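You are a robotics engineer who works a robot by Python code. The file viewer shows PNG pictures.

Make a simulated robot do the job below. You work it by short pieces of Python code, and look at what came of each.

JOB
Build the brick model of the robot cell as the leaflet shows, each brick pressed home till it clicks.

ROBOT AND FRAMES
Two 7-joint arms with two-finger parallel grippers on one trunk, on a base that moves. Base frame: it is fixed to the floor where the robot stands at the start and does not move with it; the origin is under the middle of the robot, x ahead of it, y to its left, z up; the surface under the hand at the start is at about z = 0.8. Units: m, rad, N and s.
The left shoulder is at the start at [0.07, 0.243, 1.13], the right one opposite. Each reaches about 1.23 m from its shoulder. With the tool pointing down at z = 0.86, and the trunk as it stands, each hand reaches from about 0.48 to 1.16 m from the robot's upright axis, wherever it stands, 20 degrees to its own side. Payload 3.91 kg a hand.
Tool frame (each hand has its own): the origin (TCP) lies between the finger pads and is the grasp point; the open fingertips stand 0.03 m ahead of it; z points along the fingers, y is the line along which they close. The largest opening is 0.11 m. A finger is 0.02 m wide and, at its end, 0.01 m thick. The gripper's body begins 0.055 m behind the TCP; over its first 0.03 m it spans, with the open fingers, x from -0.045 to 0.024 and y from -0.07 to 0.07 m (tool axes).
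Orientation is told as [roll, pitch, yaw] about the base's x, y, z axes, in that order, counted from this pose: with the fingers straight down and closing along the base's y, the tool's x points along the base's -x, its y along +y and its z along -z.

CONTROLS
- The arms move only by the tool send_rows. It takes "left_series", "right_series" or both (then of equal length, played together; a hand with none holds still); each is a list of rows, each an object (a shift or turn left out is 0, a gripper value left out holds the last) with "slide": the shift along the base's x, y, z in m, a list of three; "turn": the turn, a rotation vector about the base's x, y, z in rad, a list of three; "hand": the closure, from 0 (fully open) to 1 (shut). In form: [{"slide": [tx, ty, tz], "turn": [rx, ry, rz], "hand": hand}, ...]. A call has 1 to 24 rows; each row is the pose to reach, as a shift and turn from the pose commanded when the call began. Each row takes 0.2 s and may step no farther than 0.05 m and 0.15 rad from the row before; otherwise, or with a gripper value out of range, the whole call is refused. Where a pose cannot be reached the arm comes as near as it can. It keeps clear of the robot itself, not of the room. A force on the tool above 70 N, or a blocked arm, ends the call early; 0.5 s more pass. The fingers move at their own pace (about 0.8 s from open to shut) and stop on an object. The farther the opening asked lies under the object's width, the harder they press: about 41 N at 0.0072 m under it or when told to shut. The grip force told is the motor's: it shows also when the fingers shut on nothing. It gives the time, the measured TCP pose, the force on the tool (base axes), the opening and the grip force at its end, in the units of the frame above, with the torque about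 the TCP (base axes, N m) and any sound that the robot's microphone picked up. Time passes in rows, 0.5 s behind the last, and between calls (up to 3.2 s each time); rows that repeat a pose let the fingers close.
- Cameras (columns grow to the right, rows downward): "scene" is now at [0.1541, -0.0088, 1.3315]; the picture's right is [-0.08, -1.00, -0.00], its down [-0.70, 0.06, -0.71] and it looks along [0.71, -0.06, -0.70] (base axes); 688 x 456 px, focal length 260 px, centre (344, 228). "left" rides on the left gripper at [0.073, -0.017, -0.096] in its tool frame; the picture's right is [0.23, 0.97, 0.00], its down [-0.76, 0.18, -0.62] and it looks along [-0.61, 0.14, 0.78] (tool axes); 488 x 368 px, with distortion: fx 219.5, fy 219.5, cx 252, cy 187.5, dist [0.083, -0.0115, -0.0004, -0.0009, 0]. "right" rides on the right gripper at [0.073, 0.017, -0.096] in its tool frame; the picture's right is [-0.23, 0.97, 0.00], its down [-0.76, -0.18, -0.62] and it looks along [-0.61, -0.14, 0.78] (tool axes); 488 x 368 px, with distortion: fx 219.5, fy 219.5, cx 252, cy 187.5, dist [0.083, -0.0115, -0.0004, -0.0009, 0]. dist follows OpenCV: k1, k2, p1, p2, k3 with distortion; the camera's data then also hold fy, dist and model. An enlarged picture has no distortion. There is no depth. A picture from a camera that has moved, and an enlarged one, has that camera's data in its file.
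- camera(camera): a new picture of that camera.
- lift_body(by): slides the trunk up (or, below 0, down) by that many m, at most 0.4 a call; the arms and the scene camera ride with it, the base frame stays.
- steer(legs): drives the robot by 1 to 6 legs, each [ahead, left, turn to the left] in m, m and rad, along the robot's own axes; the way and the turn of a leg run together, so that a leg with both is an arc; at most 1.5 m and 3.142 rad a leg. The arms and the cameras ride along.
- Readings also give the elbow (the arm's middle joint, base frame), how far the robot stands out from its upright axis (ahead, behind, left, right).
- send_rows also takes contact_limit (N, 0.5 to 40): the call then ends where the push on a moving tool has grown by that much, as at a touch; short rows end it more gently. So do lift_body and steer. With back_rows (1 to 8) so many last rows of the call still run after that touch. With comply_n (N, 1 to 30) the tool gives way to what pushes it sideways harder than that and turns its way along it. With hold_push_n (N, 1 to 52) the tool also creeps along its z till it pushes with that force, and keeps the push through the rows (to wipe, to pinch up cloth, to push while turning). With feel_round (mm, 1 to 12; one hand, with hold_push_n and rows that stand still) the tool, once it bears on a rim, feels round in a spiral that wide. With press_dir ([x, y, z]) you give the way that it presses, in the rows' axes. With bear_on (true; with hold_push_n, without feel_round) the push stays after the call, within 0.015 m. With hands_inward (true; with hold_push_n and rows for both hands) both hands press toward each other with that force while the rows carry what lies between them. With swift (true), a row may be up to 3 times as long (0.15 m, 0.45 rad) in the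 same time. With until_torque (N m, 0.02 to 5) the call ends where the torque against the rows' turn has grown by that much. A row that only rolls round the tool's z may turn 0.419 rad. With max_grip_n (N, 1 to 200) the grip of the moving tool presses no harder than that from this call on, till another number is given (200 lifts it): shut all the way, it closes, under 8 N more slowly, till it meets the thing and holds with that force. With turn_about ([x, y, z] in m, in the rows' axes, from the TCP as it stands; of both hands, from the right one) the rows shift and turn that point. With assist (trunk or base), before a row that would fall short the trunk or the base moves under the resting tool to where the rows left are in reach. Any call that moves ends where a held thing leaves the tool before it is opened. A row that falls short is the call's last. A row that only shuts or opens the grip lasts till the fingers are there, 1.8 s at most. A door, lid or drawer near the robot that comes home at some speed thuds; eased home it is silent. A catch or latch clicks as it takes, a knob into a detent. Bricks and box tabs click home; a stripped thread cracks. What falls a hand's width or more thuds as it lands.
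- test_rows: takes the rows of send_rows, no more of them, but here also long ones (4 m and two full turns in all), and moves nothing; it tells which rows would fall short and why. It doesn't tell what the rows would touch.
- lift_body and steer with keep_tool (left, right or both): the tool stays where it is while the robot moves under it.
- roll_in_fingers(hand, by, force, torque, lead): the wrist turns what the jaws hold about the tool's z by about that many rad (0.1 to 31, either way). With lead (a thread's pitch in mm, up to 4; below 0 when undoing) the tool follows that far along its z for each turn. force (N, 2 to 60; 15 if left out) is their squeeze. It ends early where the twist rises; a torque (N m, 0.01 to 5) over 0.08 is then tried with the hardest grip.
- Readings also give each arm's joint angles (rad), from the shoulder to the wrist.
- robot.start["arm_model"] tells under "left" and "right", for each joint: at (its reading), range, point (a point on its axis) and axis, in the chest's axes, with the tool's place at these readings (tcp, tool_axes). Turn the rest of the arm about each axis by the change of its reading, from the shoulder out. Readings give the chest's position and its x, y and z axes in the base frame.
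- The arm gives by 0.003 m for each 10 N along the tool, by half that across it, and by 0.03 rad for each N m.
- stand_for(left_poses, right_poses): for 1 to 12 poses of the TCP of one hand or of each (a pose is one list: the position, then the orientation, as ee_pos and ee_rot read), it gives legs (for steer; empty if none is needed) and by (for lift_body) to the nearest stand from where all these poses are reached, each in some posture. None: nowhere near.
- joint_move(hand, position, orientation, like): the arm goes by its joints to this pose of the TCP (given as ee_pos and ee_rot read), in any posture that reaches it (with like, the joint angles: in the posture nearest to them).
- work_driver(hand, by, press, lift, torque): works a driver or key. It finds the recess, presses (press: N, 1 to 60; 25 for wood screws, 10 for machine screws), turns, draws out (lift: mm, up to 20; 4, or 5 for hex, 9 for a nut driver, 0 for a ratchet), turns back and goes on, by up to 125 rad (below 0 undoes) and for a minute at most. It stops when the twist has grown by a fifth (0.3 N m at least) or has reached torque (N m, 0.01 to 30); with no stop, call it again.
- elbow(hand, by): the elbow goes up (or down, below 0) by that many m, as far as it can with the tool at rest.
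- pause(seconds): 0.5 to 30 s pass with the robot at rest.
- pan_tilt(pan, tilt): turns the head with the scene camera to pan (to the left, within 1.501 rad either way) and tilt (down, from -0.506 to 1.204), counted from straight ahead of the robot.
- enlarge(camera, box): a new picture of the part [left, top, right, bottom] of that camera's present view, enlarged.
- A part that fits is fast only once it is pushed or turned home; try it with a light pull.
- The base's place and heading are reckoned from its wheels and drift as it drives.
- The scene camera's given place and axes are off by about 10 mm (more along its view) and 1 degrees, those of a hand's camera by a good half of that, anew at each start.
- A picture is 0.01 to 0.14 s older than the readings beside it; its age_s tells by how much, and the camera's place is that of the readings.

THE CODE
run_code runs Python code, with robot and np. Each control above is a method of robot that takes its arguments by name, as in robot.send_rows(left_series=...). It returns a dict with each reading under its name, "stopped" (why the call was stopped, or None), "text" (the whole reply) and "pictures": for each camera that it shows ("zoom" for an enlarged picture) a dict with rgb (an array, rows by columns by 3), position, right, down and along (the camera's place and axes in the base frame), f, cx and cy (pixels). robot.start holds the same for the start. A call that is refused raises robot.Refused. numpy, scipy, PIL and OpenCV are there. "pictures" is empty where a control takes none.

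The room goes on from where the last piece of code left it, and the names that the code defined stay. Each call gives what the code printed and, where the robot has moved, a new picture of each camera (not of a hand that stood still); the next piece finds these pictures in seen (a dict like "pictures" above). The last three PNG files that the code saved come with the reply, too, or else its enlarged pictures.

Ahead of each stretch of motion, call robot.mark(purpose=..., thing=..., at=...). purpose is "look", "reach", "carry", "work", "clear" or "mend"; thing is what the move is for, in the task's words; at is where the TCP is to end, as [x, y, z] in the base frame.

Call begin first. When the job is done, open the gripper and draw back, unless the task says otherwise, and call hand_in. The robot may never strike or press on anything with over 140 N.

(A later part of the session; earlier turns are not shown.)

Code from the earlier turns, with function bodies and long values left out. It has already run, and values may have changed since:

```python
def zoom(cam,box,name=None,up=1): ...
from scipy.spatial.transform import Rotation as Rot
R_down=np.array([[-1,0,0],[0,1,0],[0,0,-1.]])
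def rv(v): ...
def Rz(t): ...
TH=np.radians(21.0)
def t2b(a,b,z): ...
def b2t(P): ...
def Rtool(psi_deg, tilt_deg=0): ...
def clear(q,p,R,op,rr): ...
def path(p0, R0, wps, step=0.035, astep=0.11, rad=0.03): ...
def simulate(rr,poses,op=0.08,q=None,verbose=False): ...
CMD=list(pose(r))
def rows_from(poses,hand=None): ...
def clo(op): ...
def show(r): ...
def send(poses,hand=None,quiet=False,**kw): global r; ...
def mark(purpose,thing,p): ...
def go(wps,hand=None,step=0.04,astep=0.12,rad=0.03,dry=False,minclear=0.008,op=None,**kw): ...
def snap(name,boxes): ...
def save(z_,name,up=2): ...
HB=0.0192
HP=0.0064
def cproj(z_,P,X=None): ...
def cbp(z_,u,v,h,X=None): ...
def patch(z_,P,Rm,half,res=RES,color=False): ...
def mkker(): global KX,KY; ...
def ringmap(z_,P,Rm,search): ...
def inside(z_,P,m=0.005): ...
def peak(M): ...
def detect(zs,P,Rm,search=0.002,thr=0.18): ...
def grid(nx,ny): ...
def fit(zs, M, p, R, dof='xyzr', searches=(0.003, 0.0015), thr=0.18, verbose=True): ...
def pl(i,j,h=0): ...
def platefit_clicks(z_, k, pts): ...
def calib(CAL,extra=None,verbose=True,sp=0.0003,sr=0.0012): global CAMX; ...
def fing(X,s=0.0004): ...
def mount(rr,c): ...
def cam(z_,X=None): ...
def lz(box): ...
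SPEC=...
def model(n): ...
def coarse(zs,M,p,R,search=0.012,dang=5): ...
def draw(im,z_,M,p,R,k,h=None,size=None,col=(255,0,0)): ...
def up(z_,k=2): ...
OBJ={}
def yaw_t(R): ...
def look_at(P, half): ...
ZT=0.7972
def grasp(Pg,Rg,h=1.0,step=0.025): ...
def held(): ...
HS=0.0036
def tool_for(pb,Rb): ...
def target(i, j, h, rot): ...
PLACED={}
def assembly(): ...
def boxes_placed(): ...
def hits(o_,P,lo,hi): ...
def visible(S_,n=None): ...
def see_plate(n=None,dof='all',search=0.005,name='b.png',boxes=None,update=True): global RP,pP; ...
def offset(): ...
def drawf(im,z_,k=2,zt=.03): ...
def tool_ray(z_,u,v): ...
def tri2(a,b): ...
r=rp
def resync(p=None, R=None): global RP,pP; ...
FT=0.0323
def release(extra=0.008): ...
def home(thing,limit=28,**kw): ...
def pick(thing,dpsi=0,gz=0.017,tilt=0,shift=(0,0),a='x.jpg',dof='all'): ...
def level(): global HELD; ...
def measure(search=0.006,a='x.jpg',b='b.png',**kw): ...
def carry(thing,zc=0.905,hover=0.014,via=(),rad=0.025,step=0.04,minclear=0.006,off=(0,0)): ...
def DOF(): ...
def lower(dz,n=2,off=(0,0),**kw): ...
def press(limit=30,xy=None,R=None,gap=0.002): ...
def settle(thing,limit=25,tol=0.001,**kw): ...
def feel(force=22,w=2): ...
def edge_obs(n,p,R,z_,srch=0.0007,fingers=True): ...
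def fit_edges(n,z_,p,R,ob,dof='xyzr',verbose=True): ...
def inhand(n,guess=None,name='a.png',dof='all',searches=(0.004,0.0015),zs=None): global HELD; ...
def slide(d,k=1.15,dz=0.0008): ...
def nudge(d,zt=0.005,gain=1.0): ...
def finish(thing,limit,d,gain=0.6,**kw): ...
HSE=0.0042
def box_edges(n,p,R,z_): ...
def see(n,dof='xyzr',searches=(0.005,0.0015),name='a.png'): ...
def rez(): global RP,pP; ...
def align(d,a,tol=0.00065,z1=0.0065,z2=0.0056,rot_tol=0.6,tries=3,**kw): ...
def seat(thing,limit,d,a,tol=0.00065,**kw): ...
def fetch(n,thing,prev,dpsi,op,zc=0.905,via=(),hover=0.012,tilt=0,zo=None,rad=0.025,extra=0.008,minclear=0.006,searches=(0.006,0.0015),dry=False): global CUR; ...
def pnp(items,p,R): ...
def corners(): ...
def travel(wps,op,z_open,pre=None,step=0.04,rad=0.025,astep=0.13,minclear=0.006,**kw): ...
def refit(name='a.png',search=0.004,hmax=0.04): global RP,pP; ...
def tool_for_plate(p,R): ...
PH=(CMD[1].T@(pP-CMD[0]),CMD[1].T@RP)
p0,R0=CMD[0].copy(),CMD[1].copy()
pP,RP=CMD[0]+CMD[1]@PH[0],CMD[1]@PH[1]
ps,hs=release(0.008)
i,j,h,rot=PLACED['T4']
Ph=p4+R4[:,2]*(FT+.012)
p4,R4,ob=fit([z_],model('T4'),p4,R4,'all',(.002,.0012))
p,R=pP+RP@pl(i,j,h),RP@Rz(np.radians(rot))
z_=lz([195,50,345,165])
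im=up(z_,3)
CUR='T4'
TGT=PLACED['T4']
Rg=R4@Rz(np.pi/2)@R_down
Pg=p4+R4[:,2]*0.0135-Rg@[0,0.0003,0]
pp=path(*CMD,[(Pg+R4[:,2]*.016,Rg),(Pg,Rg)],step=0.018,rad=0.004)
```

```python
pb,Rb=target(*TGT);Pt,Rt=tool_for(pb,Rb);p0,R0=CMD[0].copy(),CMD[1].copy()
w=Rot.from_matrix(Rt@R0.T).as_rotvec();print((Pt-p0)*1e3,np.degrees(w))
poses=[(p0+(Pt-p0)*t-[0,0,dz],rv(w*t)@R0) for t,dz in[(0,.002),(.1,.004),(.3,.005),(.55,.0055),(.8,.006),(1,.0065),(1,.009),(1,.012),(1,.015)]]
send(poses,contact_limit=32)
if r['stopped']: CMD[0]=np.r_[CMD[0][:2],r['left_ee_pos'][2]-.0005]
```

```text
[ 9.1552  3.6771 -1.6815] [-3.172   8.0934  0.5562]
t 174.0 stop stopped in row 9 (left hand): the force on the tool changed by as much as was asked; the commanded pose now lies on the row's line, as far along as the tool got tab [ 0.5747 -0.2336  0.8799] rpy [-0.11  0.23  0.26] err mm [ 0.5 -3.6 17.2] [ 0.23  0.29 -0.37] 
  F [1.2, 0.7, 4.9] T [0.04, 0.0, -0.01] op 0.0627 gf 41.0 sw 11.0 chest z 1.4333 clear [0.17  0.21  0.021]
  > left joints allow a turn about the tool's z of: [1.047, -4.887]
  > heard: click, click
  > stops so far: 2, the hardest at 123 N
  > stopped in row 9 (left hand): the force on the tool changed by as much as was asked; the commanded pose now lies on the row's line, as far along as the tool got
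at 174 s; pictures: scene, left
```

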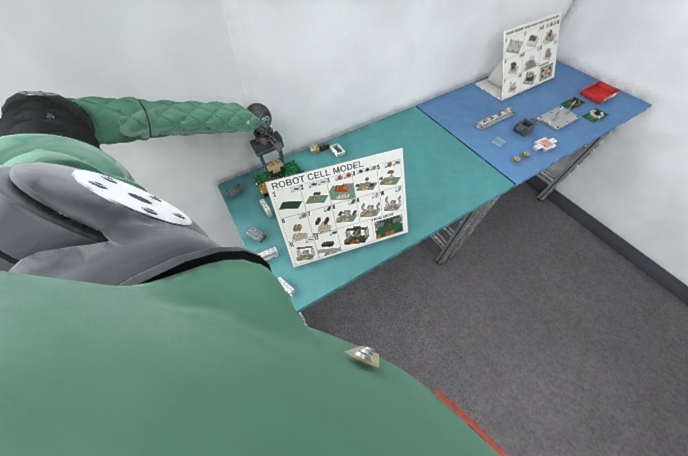

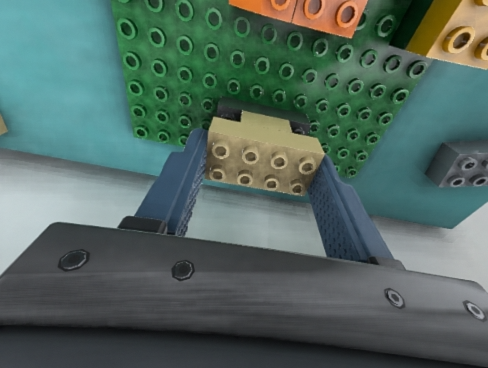

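```python
pP=pP+[0,0,0]
d,a=measure(0.006,a='a.png');rez()
zS=zoom('scene',[303,132,353,165],'c.png',2)
```

```text
edges [('bot1-1', -0.03), ('bot1-1', 0.0), ('top1+1', 0.04), ('top1+1', 0.01)]
  studs 8 [ 0.63  0.19 13.08] in tool mm [ 0.69  0.17 12.98] rpy [  0.53  -0.19 -88.94]
  n 51/51/51 med 0.061 sc 0.71 tab [ 543.0605 -230.7162  808.5791] rpy [-0.31 -0.32  1.01]
offset of underside from home mm [ 0.18 -0.08  0.06] deg [ 0.13 -0.21  0.05]
at 174 s; pictures: a.png, b.png, c.png
```

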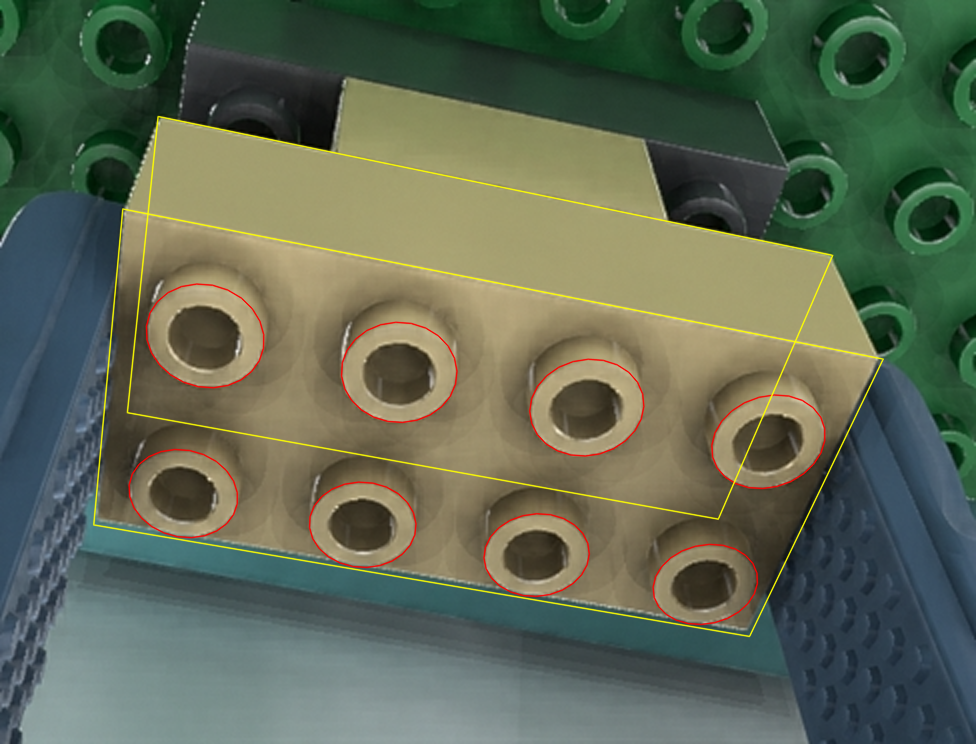

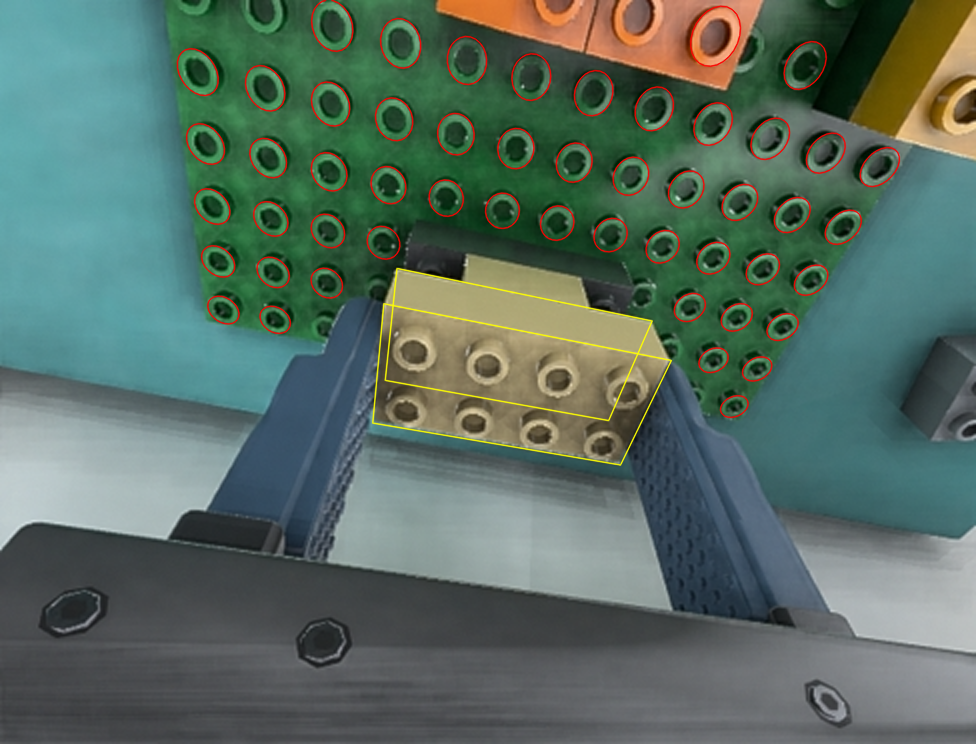

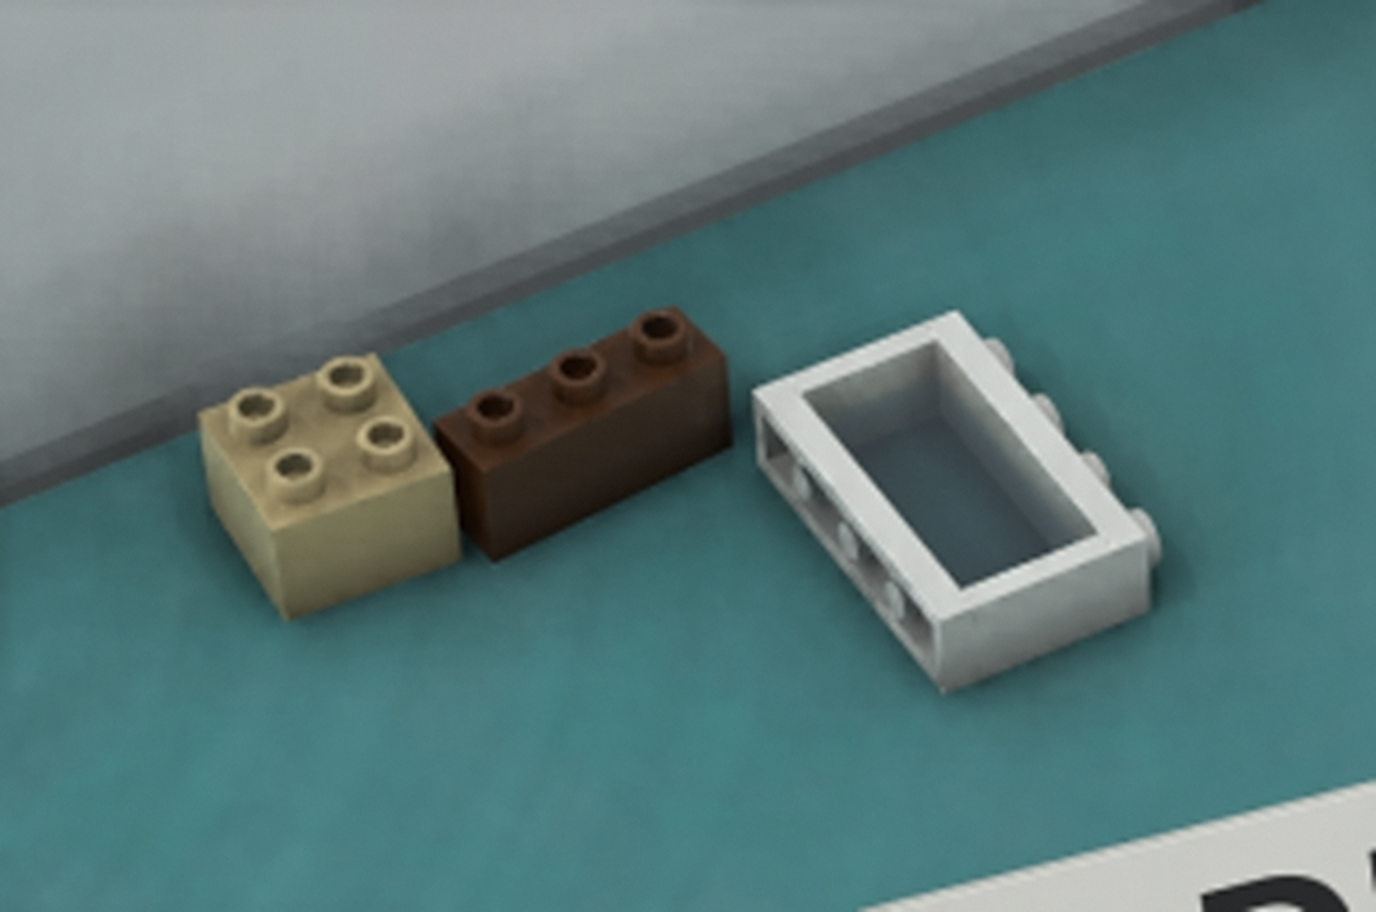

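```python
print(SPEC)
print(PLACED,TGT,CUR)
print(b2t(CMD[0]), r['text'])
```

```text
{'G1': (4, 2, 0.0192, 106.5), 'T1': (2, 2, 0.0192, -8), 'Y': (2, 2, 0.0192, -5), 'G2': (4, 2, 0.0192, 28.4), 'W1': (4, 1, 0.0384, 3), 'B1': (3, 1, 0.0192, 8), 'T4': (4, 2, 0.0192, 1.5), 'K1': (4, 2, 0.0192, -8.8), 'U': (2, 2, 0.0192, 12.8), 'K2': (2, 2, 0.0192, 7.6), 'P12': (12, 2, 0.0064, 67), 'W4': (4, 1, 0.0384, 2.2), 'K3': (4, 2, 0.0192, 86), 'T2': (2, 2, 0.0192, -5), 'B2': (3, 1, 0.0192, 93.7), 'P4': (4, 2, 0.0064, 10), 'SL': (2, 2, 0.0192, -21), 'W2': (4, 1, 0.0384, 85.6), 'O': (2, 2, 0.0192, 12.5), 'W3': (4, 1, 0.0384, 19.8)}
{'K3': (5.5, 5.5, 0.0192, 90), 'P4': (5.5, 0.5, 0.0064, 90), 'O': (4.5, 0.5, 0.025599999999999998, 0), 'SL': (6.5, 0.5, 0.025599999999999998, 0), 'U': (10.5, 0.5, 0.0192, 0), 'K2': (0.5, 0.5, 0.0192, 0), 'T1': (5.5, 5.5, 0.0384, 0), 'Y': (0.5, 0.5, 0.0384, 0), 'T4': (5.5, 5.5, 0.0576, -90)} (5.5, 5.5, 0.0576, -90) T4
[ 0.5755 -0.23    0.8776] time: 174.0
left_ee_pos: [0.9822, 0.0029, 0.8799]
left_ee_rot: [-0.002, 0.004, 0.371]
left_force: [1.2, 0.7, 4.9]
left_torque: [0.04, 0.0, -0.01]
left_opening: 0.0627
left_grasp_force: 41.0
left_joint angles: [0.426, 1.335, -0.89, 1.51, -1.777, 1.107, -1.857]
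left_elbow: [0.6771, 0.339, 1.3008]
right_ee_pos: [0.2529, -0.8036, 1.3752]
right_ee_rot: [-0.001, 0.002, -0.779]
right_force: [0.7, 0.3, 0.3]
right_torque: [-0.01, -0.01, 0.0]
right_opening: 0.1102
right_grasp_force: 0.0
right_joint angles: [1.23, 1.052, -0.866, 2.056, -1.536, 2.004, -2.19]
right_elbow: [-0.2064, -0.8419, 1.3564]
left joints allow a turn about the tool's z of: [1.047, -4.887]
trunk travel left (down, up): [-0.879, 0.061]
robot x, y, heading: [0.0291, -0.0929, -0.781]
stands out: [0.722, 0.27, 0.841, 0.793]
chest position: [0.0399, -0.1009, 1.4333]
chest axes: [[0.7116, -0.7025, -0.007], [0.7025, 0.7116, -0.0013], [0.0059, -0.004, 1.0]]
head pan, tilt: [0.6, 1.0]
heard: click, click
stops so far: 2, the hardest at 123 N
stopped in row 9 (left hand): the force on the tool changed by as much as was asked; the commanded pose now lies on the row's line, as far along as the tool got
at 174 s; pictures: none, as the robot has not moved
```

```python
s=robot.camera(camera='scene')['pictures']['scene'];save(s,'s.png',2)
z=zoom('scene',[290,122,370,175],'z.png',1.5)
l=robot.camera(camera='left')['pictures']['left'];save(l,'l.png',2)
```

```text
at 174 s; pictures: s.png, z.png, l.png
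```

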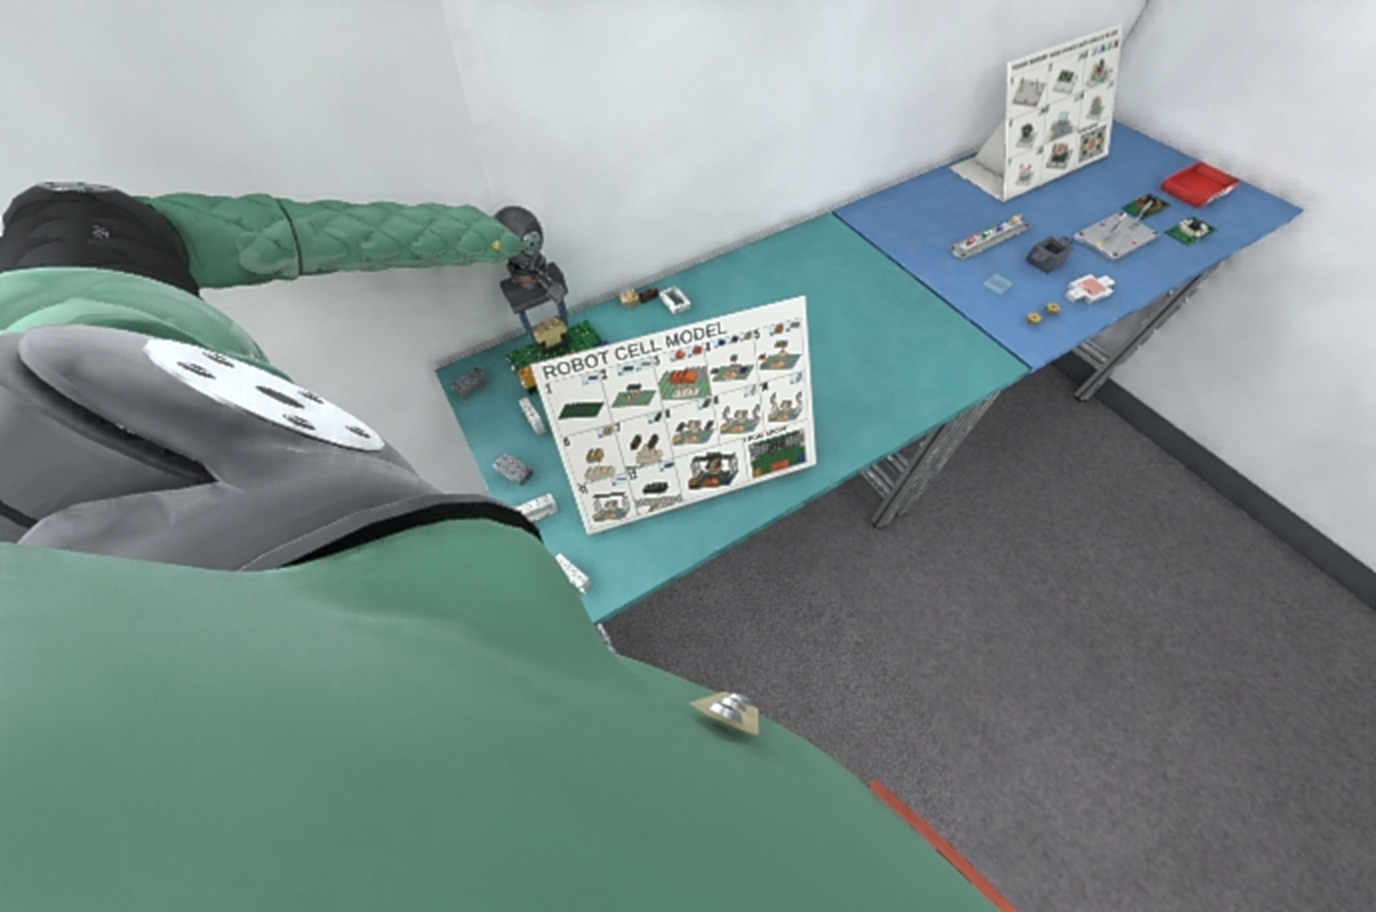

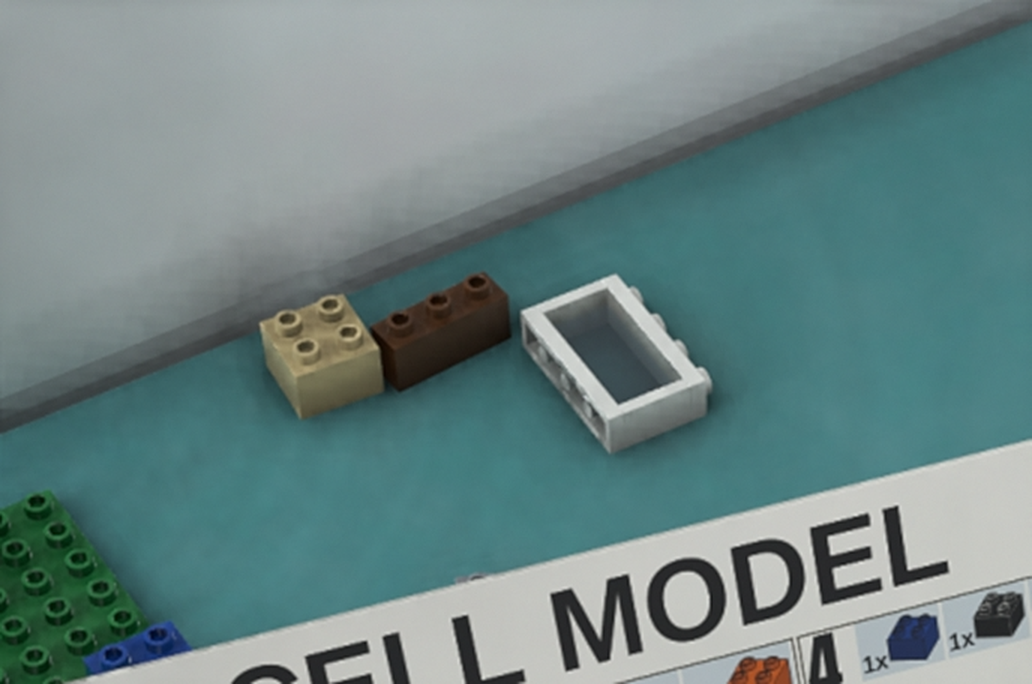

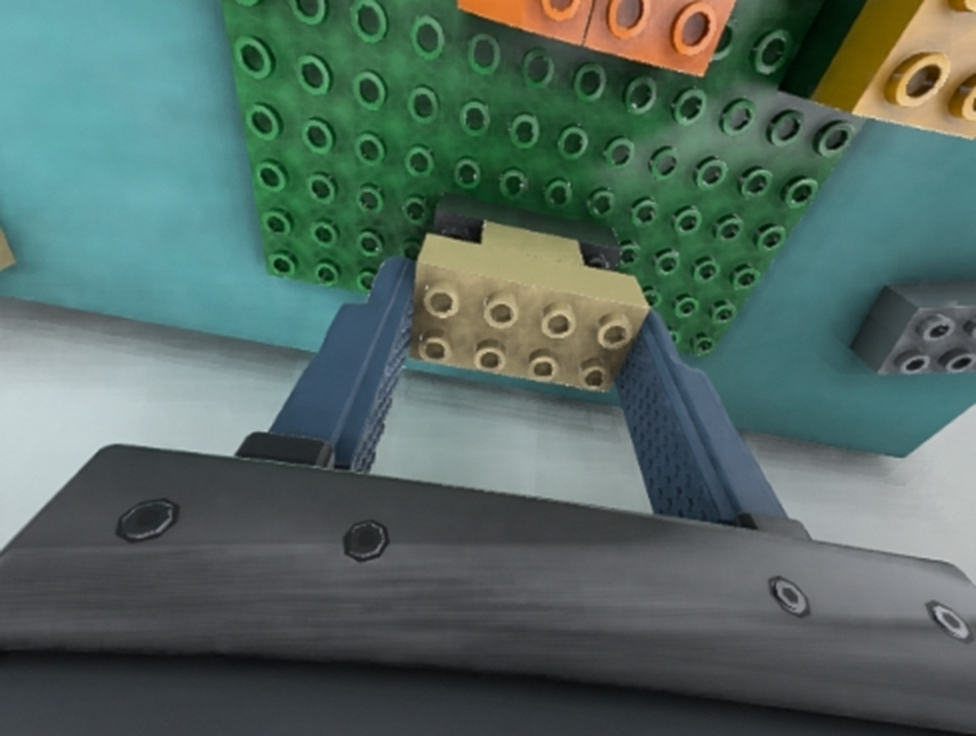

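```python
OBJ['T2']=[t2b(0.612,-0.425,ZT+HB+HS),Rz(TH+np.radians(-6))]
OBJ['B2']=[t2b(0.600,-0.467,ZT+HB+HS),Rz(TH+np.radians(93))]
print(HS,HSE,ZT,b2t(pP),yaw_t(RP))
fetch('T2','tan 2x2 brick','tan 2x4 brick',0,0.046,zc=0.91,tilt=14,hover=0.016,dry=True)
```

```text
0.0036 0.0042 0.7972 [ 0.5431 -0.2307  0.807 ] 1.0118780799378984
[ 0.5757 -0.2313  0.8991] [ 0.177  0.205  0.021  0.896 11.653  0.   ]
[ 0.5802 -0.262   0.9122] [0.173 0.21  0.024 0.846 7.664 0.   ]
[ 0.5855 -0.2977  0.9117] [0.162 0.218 0.021 0.808 3.418 0.   ]
[ 0.5908 -0.3335  0.9112] [ 0.151  0.227  0.017  0.778 -0.397  0.   ]
[ 0.5961 -0.3693  0.9107] [ 0.139  0.237  0.013  0.756 -3.787  0.   ]
[ 0.6014 -0.4051  0.9098] [ 0.127  0.246  0.01   0.728 -6.768  0.   ]
[ 0.6042 -0.4242  0.8836] [ 0.109  0.259  0.008  0.681 -7.921  0.   ]
[ 0.6042 -0.4242  0.8673] [ 0.102  0.265  0.008  0.674 -7.783  0.   ]
[ 0.6042 -0.4242  0.8513] [ 0.095  0.271  0.008  0.668 -7.674  0.   ]
[ 0.6042 -0.4242  0.8353] [ 0.088  0.279  0.008  0.662 -7.593  0.   ]
at 174 s; pictures: none, as the robot has not moved
```

```python
def top_of(n): return (pP+RP@pl(*PLACED[n][:3]))[2]
zt=top_of('T4');print(zt)
OBJ['T2'][0]=t2b(0.614,-0.425,ZT+HB+HS)
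fetch('T2','tan 2x2 brick','tan 2x4 brick',0,0.046,zc=zt+FT+0.028,zo=zt+FT+0.003,tilt=14,hover=0.016,searches=(0.008,0.0015))
z_=see('B2',searches=(0.008,0.0015),name='b.png')
```

```text
0.8646
sim 9 {'arm': 0.102, 'grip': 0.205, 'wall': 0.006, 'jl': 0.67, 'sw': -8.0, 'err': 0.0}
t 177.0 stop None tab [ 0.6051 -0.4274  0.8662] rpy [  0.29 -13.52  -6.39] err mm [ 0.1 -3.4 -1.1] [ 0.15  0.53 -0.32] 
  F [0.0, -0.3, -0.3] T [0.0, 0.0, 0.04] op 0.0456 gf 0.1 sw -8.0 chest z 1.4325 clear [0.103 0.267 0.006]
  > left joints allow a turn about the tool's z of: [1.047, -5.236]
  > stops so far: 2, the hardest at 123 N
  n 4/4/4 med 0.059 sc 0.78 tab [ 614.1218 -434.334   823.36  ] rpy [ 0.    0.   -4.33]
  edges [('bot0-1', 0.0), ('bot0-1', -0.02), ('top0+1', -0.08), ('top0+1', -0.09), ('top1-1', -0.02), ('top1-1', 0.01), ('top1+1', -0.03), ('top1+1', -0.01)]
  -> T2 [ 614.3463 -434.3865  823.2694] -4.28
  n 2/2/3 med 0.000 sc 0.76 tab [ 602.011  -459.7846  823.417 ] rpy [ 0.    0.   94.92]
  edges [('top0-1', -0.03), ('top1-1', 0.02), ('top1-1', -0.03), ('bot1+1', 0.01)]
  -> B2 [ 603.602  -460.2287  821.4862] 93.94
at 177 s; pictures: scene, left, a.png, b.png
```

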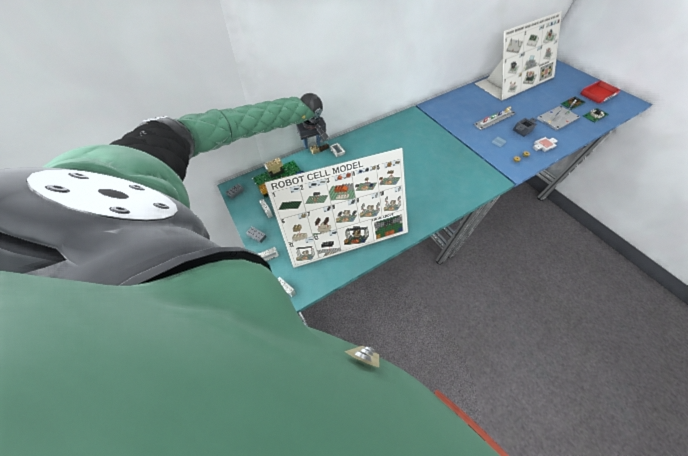

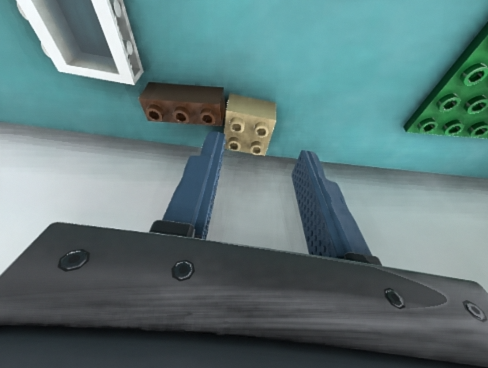

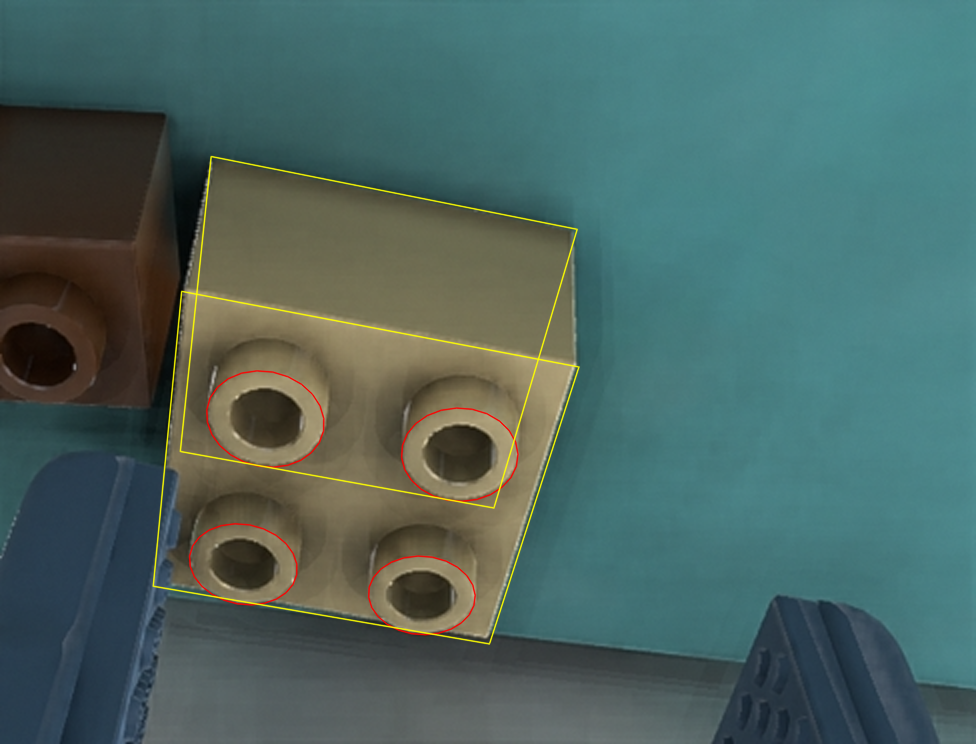

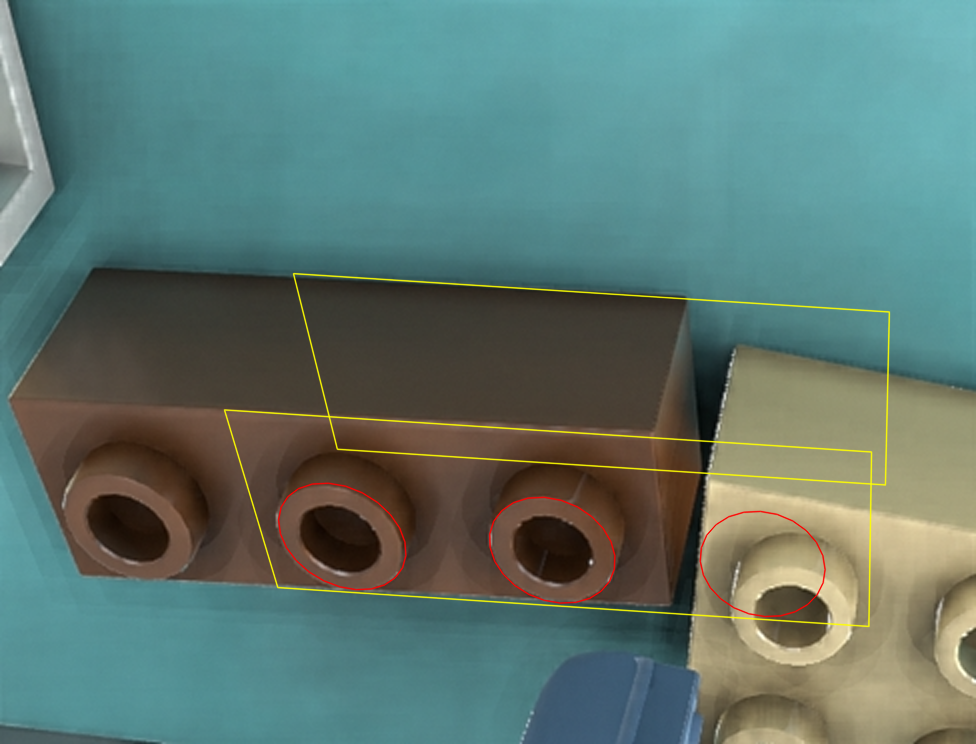

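```python
p,R=OBJ['B2'];OBJ['B2']=[p-R@[0.016,0,0]+[0,0,.0015],R]
z_=see('B2',searches=(0.003,0.0015),name='b.png')
pT,RT=OBJ['T2'];pB,RB=OBJ['B2']
for s in[(1,1),(1,-1),(-1,1),(-1,-1)]:
    print('B2 corner in T2 frame',(RT.T@(pB+RB@[s[0]*.024,s[1]*.008,0]-pT)*1e3).round(1))
zf=lz([0,0,244,184]);save(zf,'a.png',2);VW=zf
rr=robot.camera(camera='left');print(rr['text'][:600])
```

```text
n 3/3/3 med 0.028 sc 0.72 tab [ 603.3661 -475.7053  823.4205] rpy [ 0.    0.   94.89]
  edges [('top0-1', 0.0), ('top0-1', 0.01), ('bot0+1', -0.03), ('bot0+1', 0.02), ('top1-1', 0.09), ('top1-1', -0.05), ('bot1+1', -0.12), ('bot1+1', -0.01)]
  -> B2 [ 603.9943 -475.9677  822.7517] 94.56
B2 corner in T2 frame [-18.8 -19.8  -0.5]
B2 corner in T2 frame [ -3.  -17.3  -0.5]
B2 corner in T2 frame [-11.4 -67.2  -0.5]
B2 corner in T2 frame [  4.4 -64.7  -0.5]
taken
at 177 s; pictures: b.png, a.png
```

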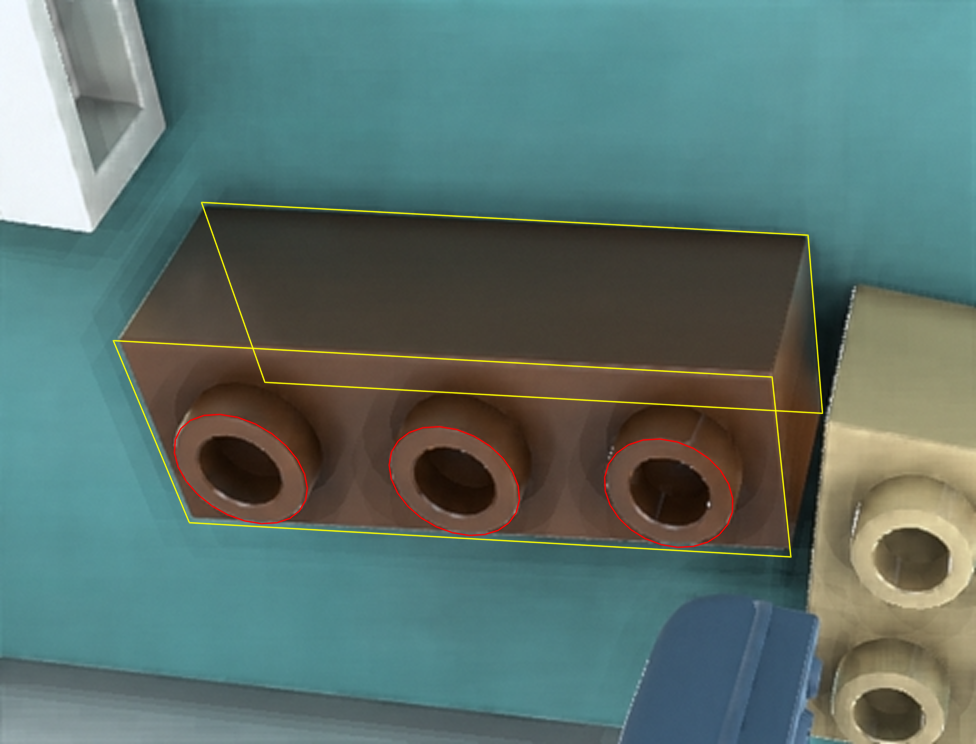

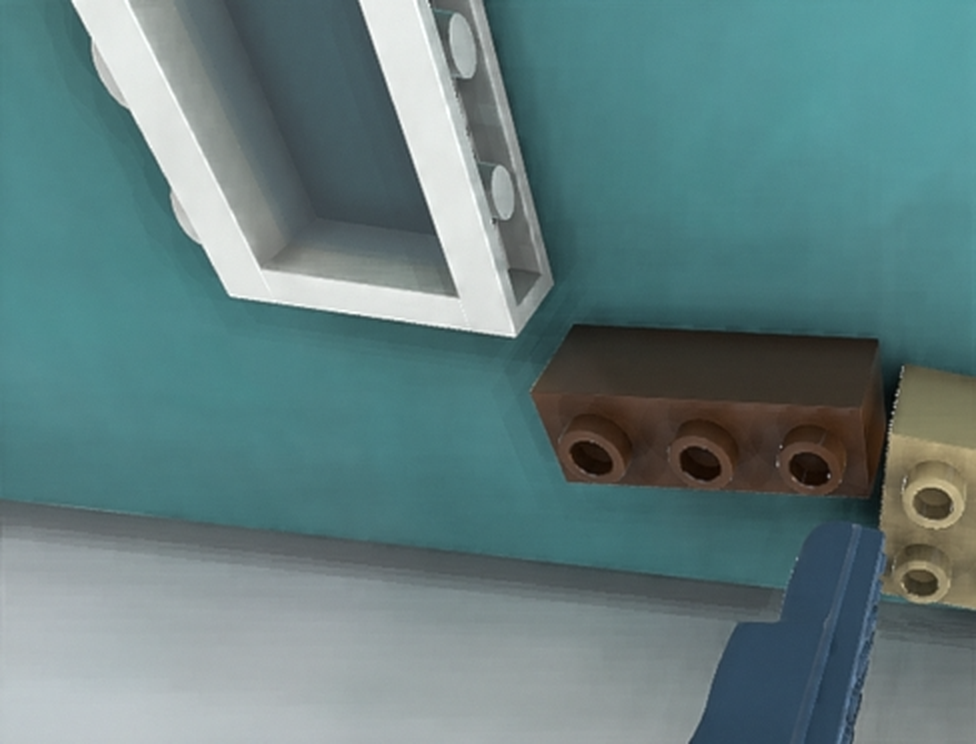

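```python
CUR='T2'
pick('tan 2x2 brick',0,gz=0.019,tilt=17,shift=(0.0135,0.003),a='a.png',dof='xyzr')
p,R=held();print('brick in world rel. tips',(R.T@(CMD[0]+CMD[1]@[0,0,FT]-p)*1e3).round(1))
```

```text
t 178.6 stop None tab [ 0.618  -0.4334  0.8396] rpy [  0.46 -16.5   -4.56] err mm [-0.  -1.5 -1.3] [ 0.28  0.6  -0.14] 
  F [-0.2, 0.8, -0.4] T [0.04, -0.01, -0.02] op 0.0301 gf 40.8 sw -8.0 chest z 1.4332 clear [ 0.089  0.29  -0.002]
  > left_mean force: [0.02, 0.14, 0.1]
  > left joints allow a turn about the tool's z of: [1.222, -5.236]
  > stops so far: 2, the hardest at 123 N
  edges [('bot0-1', -0.02), ('bot0-1', 0.02), ('top0+1', -0.28), ('top1+1', -0.02), ('top1+1', -0.02)]
  studs 4 [ 9.03  0.26 15.99] in tool mm [ 8.82  0.28 16.31] rpy [ 0.    0.   -4.13]
brick in world rel. tips [ 13.1  -0.3 -12.7]
at 179 s; pictures: scene, left, a.png
```

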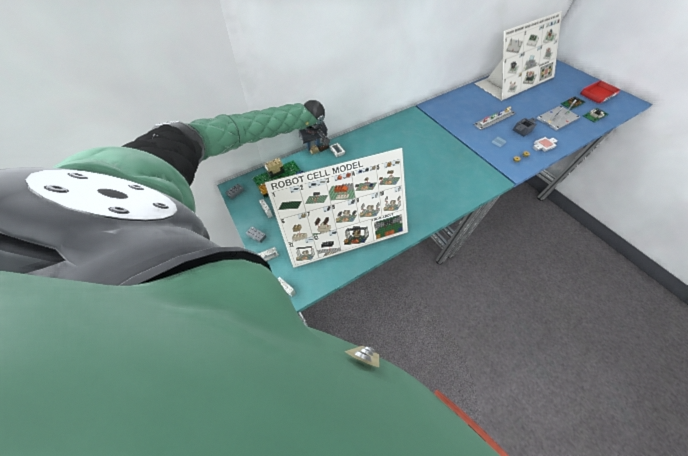

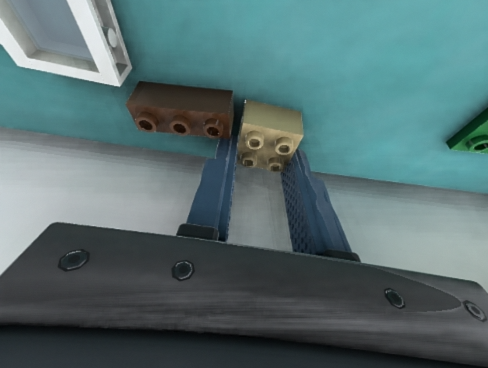

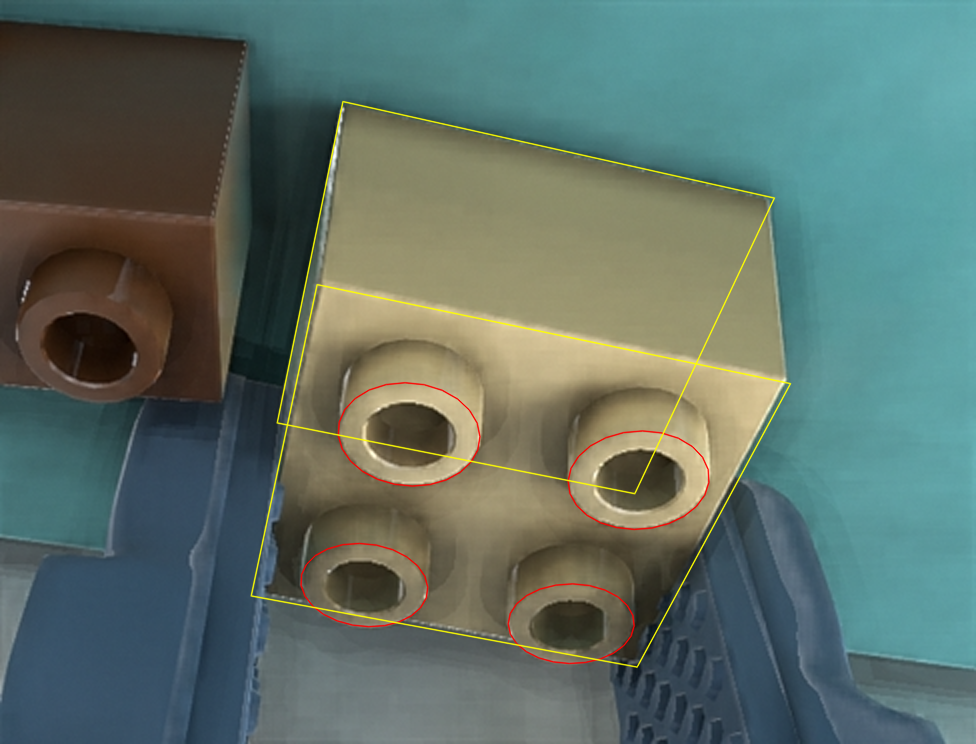

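```python
assert 0.028<r['left_opening']<0.033
TGT=(5.5,5.5,4*HB,0)
carry('tan 2x2 brick',zc=0.92,hover=0.015,minclear=-0.003)
d,a=measure(a='a.png',b='b.png')
```

```text
sim 9 {'arm': 0.1, 'grip': 0.177, 'wall': -0.002, 'jl': 0.62, 'sw': 14.0, 'err': 0.0}
t 181.0 stop None tab [ 0.5773 -0.2329  0.9155] rpy [  0.63 -16.79   0.6 ] err mm [-0.4 -2.8 -1.5] [ 0.48  0.42 -0.07] 
  F [-1.1, 0.1, -0.2] T [0.01, -0.03, 0.02] op 0.0301 gf 40.5 sw 13.0 chest z 1.4321 clear [0.145 0.179 0.043]
  > left joints allow a turn about the tool's z of: [1.396, -5.236]
  > stops so far: 2, the hardest at 123 N
  edges [('bot0-1', -0.01), ('bot0-1', 0.0), ('top0+1', -0.03), ('top1+1', -0.03), ('top1+1', -0.01)]
  studs 4 [ 9.22  0.18 15.58] in tool mm [ 8.85  0.25 16.2 ] rpy [0.   0.   1.05]
  n 35/35/35 med 0.044 sc 0.74 tab [ 543.4812 -230.9647  809.7107] rpy [-0.41 -0.21  0.74]
offset of underside from home mm [-0.24 -0.1  12.27] deg [0.41 0.21 0.31]
at 181 s; pictures: scene, left, a.png, b.png
```

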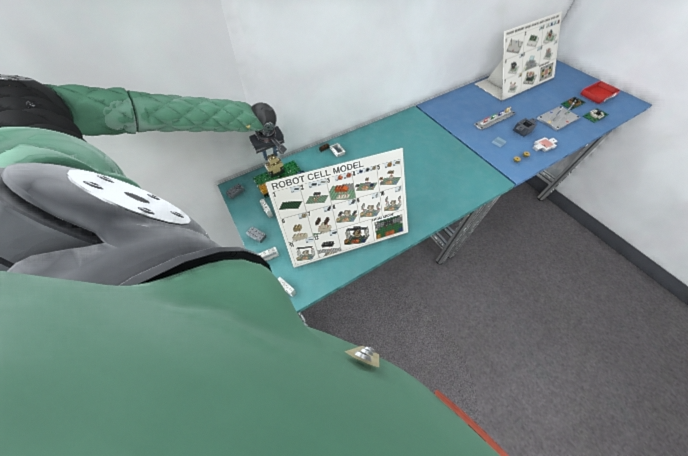

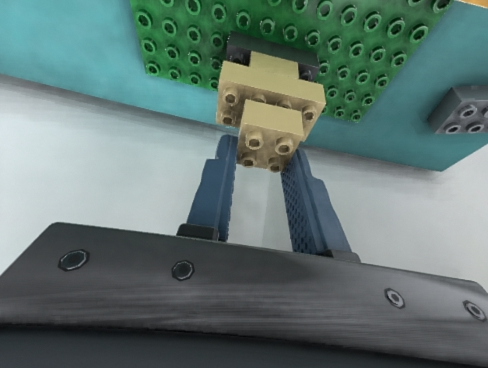

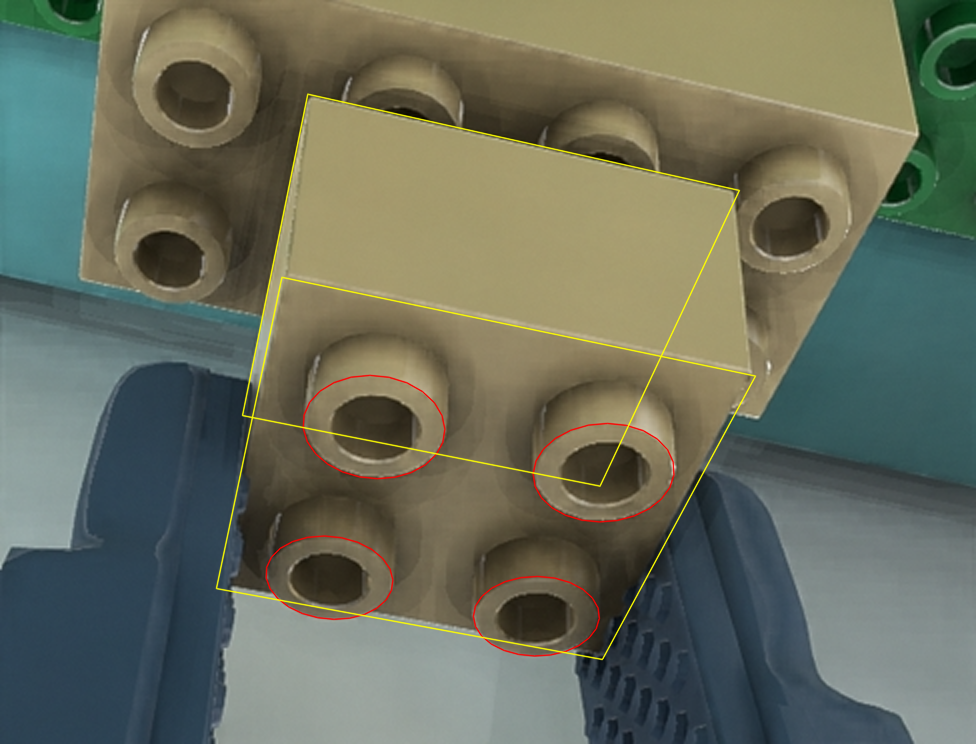

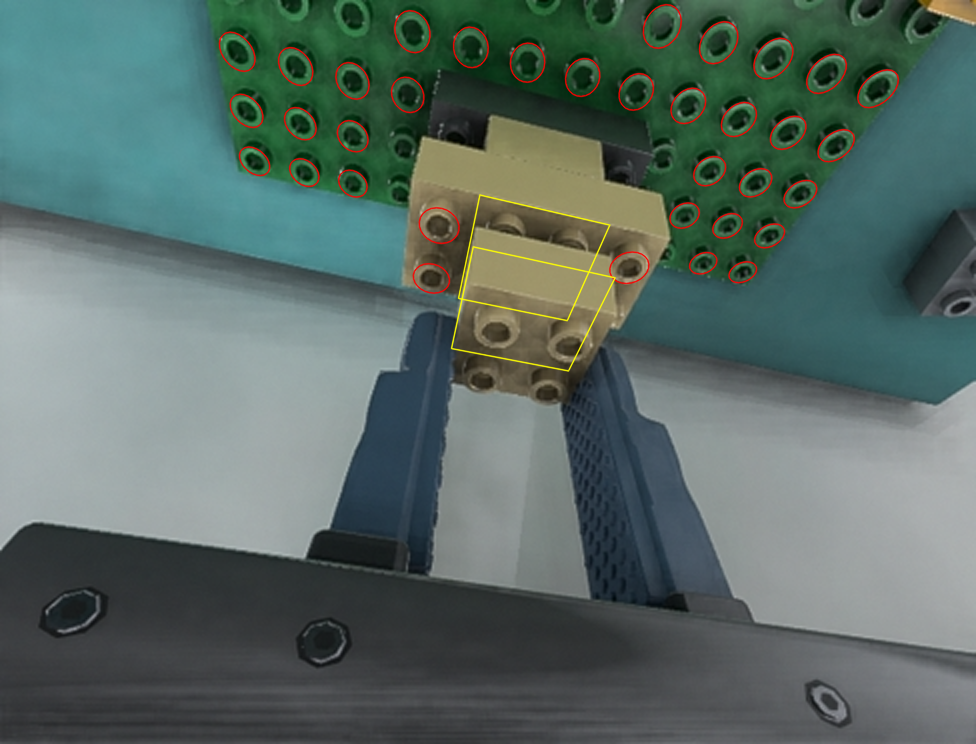

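```python
d,a=seat('tan 2x2 brick',22,d,a)
```

```text
edges [('bot0-1', 0.01), ('bot0-1', -0.01), ('top0+1', -0.04), ('top1+1', -0.05), ('top1+1', -0.01)]
  studs 4 [ 9.21  0.19 15.61] in tool mm [ 8.82  0.25 16.27] rpy [0.   0.   0.96]
  n 37/37/37 med 0.055 sc 0.73 tab [ 543.9093 -230.4144  809.2072] rpy [-0.4  -0.22  0.78]
offset of underside from home mm [-0.4  -0.56  6.94] deg [0.4  0.22 0.19]
   asked [ 0.21  0.09 -5.77] got [-0.16 -0.46 -5.33]
  edges [('bot0-1', 0.0), ('bot0-1', -0.01), ('top0+1', -0.03), ('top1+1', -0.04), ('top1+1', -0.01)]
  studs 4 [ 9.23  0.18 15.58] in tool mm [ 8.81  0.25 16.27] rpy [0.   0.   1.04]
  n 37/37/37 med 0.049 sc 0.73 tab [ 543.9299 -231.1263  808.6023] rpy [-0.38 -0.21  0.79]
offset of underside from home mm [-0.01  0.73  6.22] deg [0.38 0.21 0.25]
   asked [ 0.4   0.56 -1.34] got [ 0.39  1.29 -0.72] F [0.7, -0.7, 0.1]
  edges [('bot0-1', 0.01), ('bot0-1', -0.01), ('top0+1', -0.04), ('top1+1', -0.04), ('top1+1', -0.01)]
  studs 4 [ 9.22  0.18 15.59] in tool mm [ 8.82  0.25 16.24] rpy [0.   0.   1.01]
  n 37/37/37 med 0.046 sc 0.73 tab [ 543.8642 -231.948   808.4694] rpy [-0.37 -0.22  0.78]
offset of underside from home mm [0.09 0.32 5.76] deg [0.37 0.22 0.23]
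   asked [ 0.01 -1.23 -0.62] got [ 0.1  -0.4  -0.46] F [-0.4, 0.1, -0.3]
t 184.7 stop stopped in row 6 (left hand): the force on the tool changed by as much as was asked; the commanded pose now lies on the row's line, as far along as the tool got tab [ 0.5783 -0.2348  0.9026] rpy [  0.52 -16.79   0.49] err mm [ 0.3 -3.8  9.7] [ 0.38  0.38 -0.22] 
  F [1.4, -1.4, 2.4] T [0.03, 0.05, -0.02] op 0.0301 gf 41.0 sw 13.0 chest z 1.4312 clear [0.141 0.185 0.042]
  > left joints allow a turn about the tool's z of: [1.396, -5.236]
  > heard: click
  > stops so far: 2, the hardest at 123 N
  > stopped in row 6 (left hand): the force on the tool changed by as much as was asked; the commanded pose now lies on the row's line, as far along as the tool got
  edges [('bot0-1', -0.0), ('bot0-1', 0.0), ('top0+1', 0.01), ('top1+1', -0.02), ('top1+1', -0.01)]
  studs 4 [ 9.    0.22 15.7 ] in tool mm [ 8.65  0.3  16.39] rpy [0.   0.   0.82]
  n 37/37/37 med 0.053 sc 0.73 tab [ 543.9623 -231.7001  807.1437] rpy [-0.37 -0.37  0.66]
offset of underside from home mm [ 0.25  0.05 -0.26] deg [0.37 0.37 0.17]
HOME T2
at 185 s; pictures: scene, left, b.png
```

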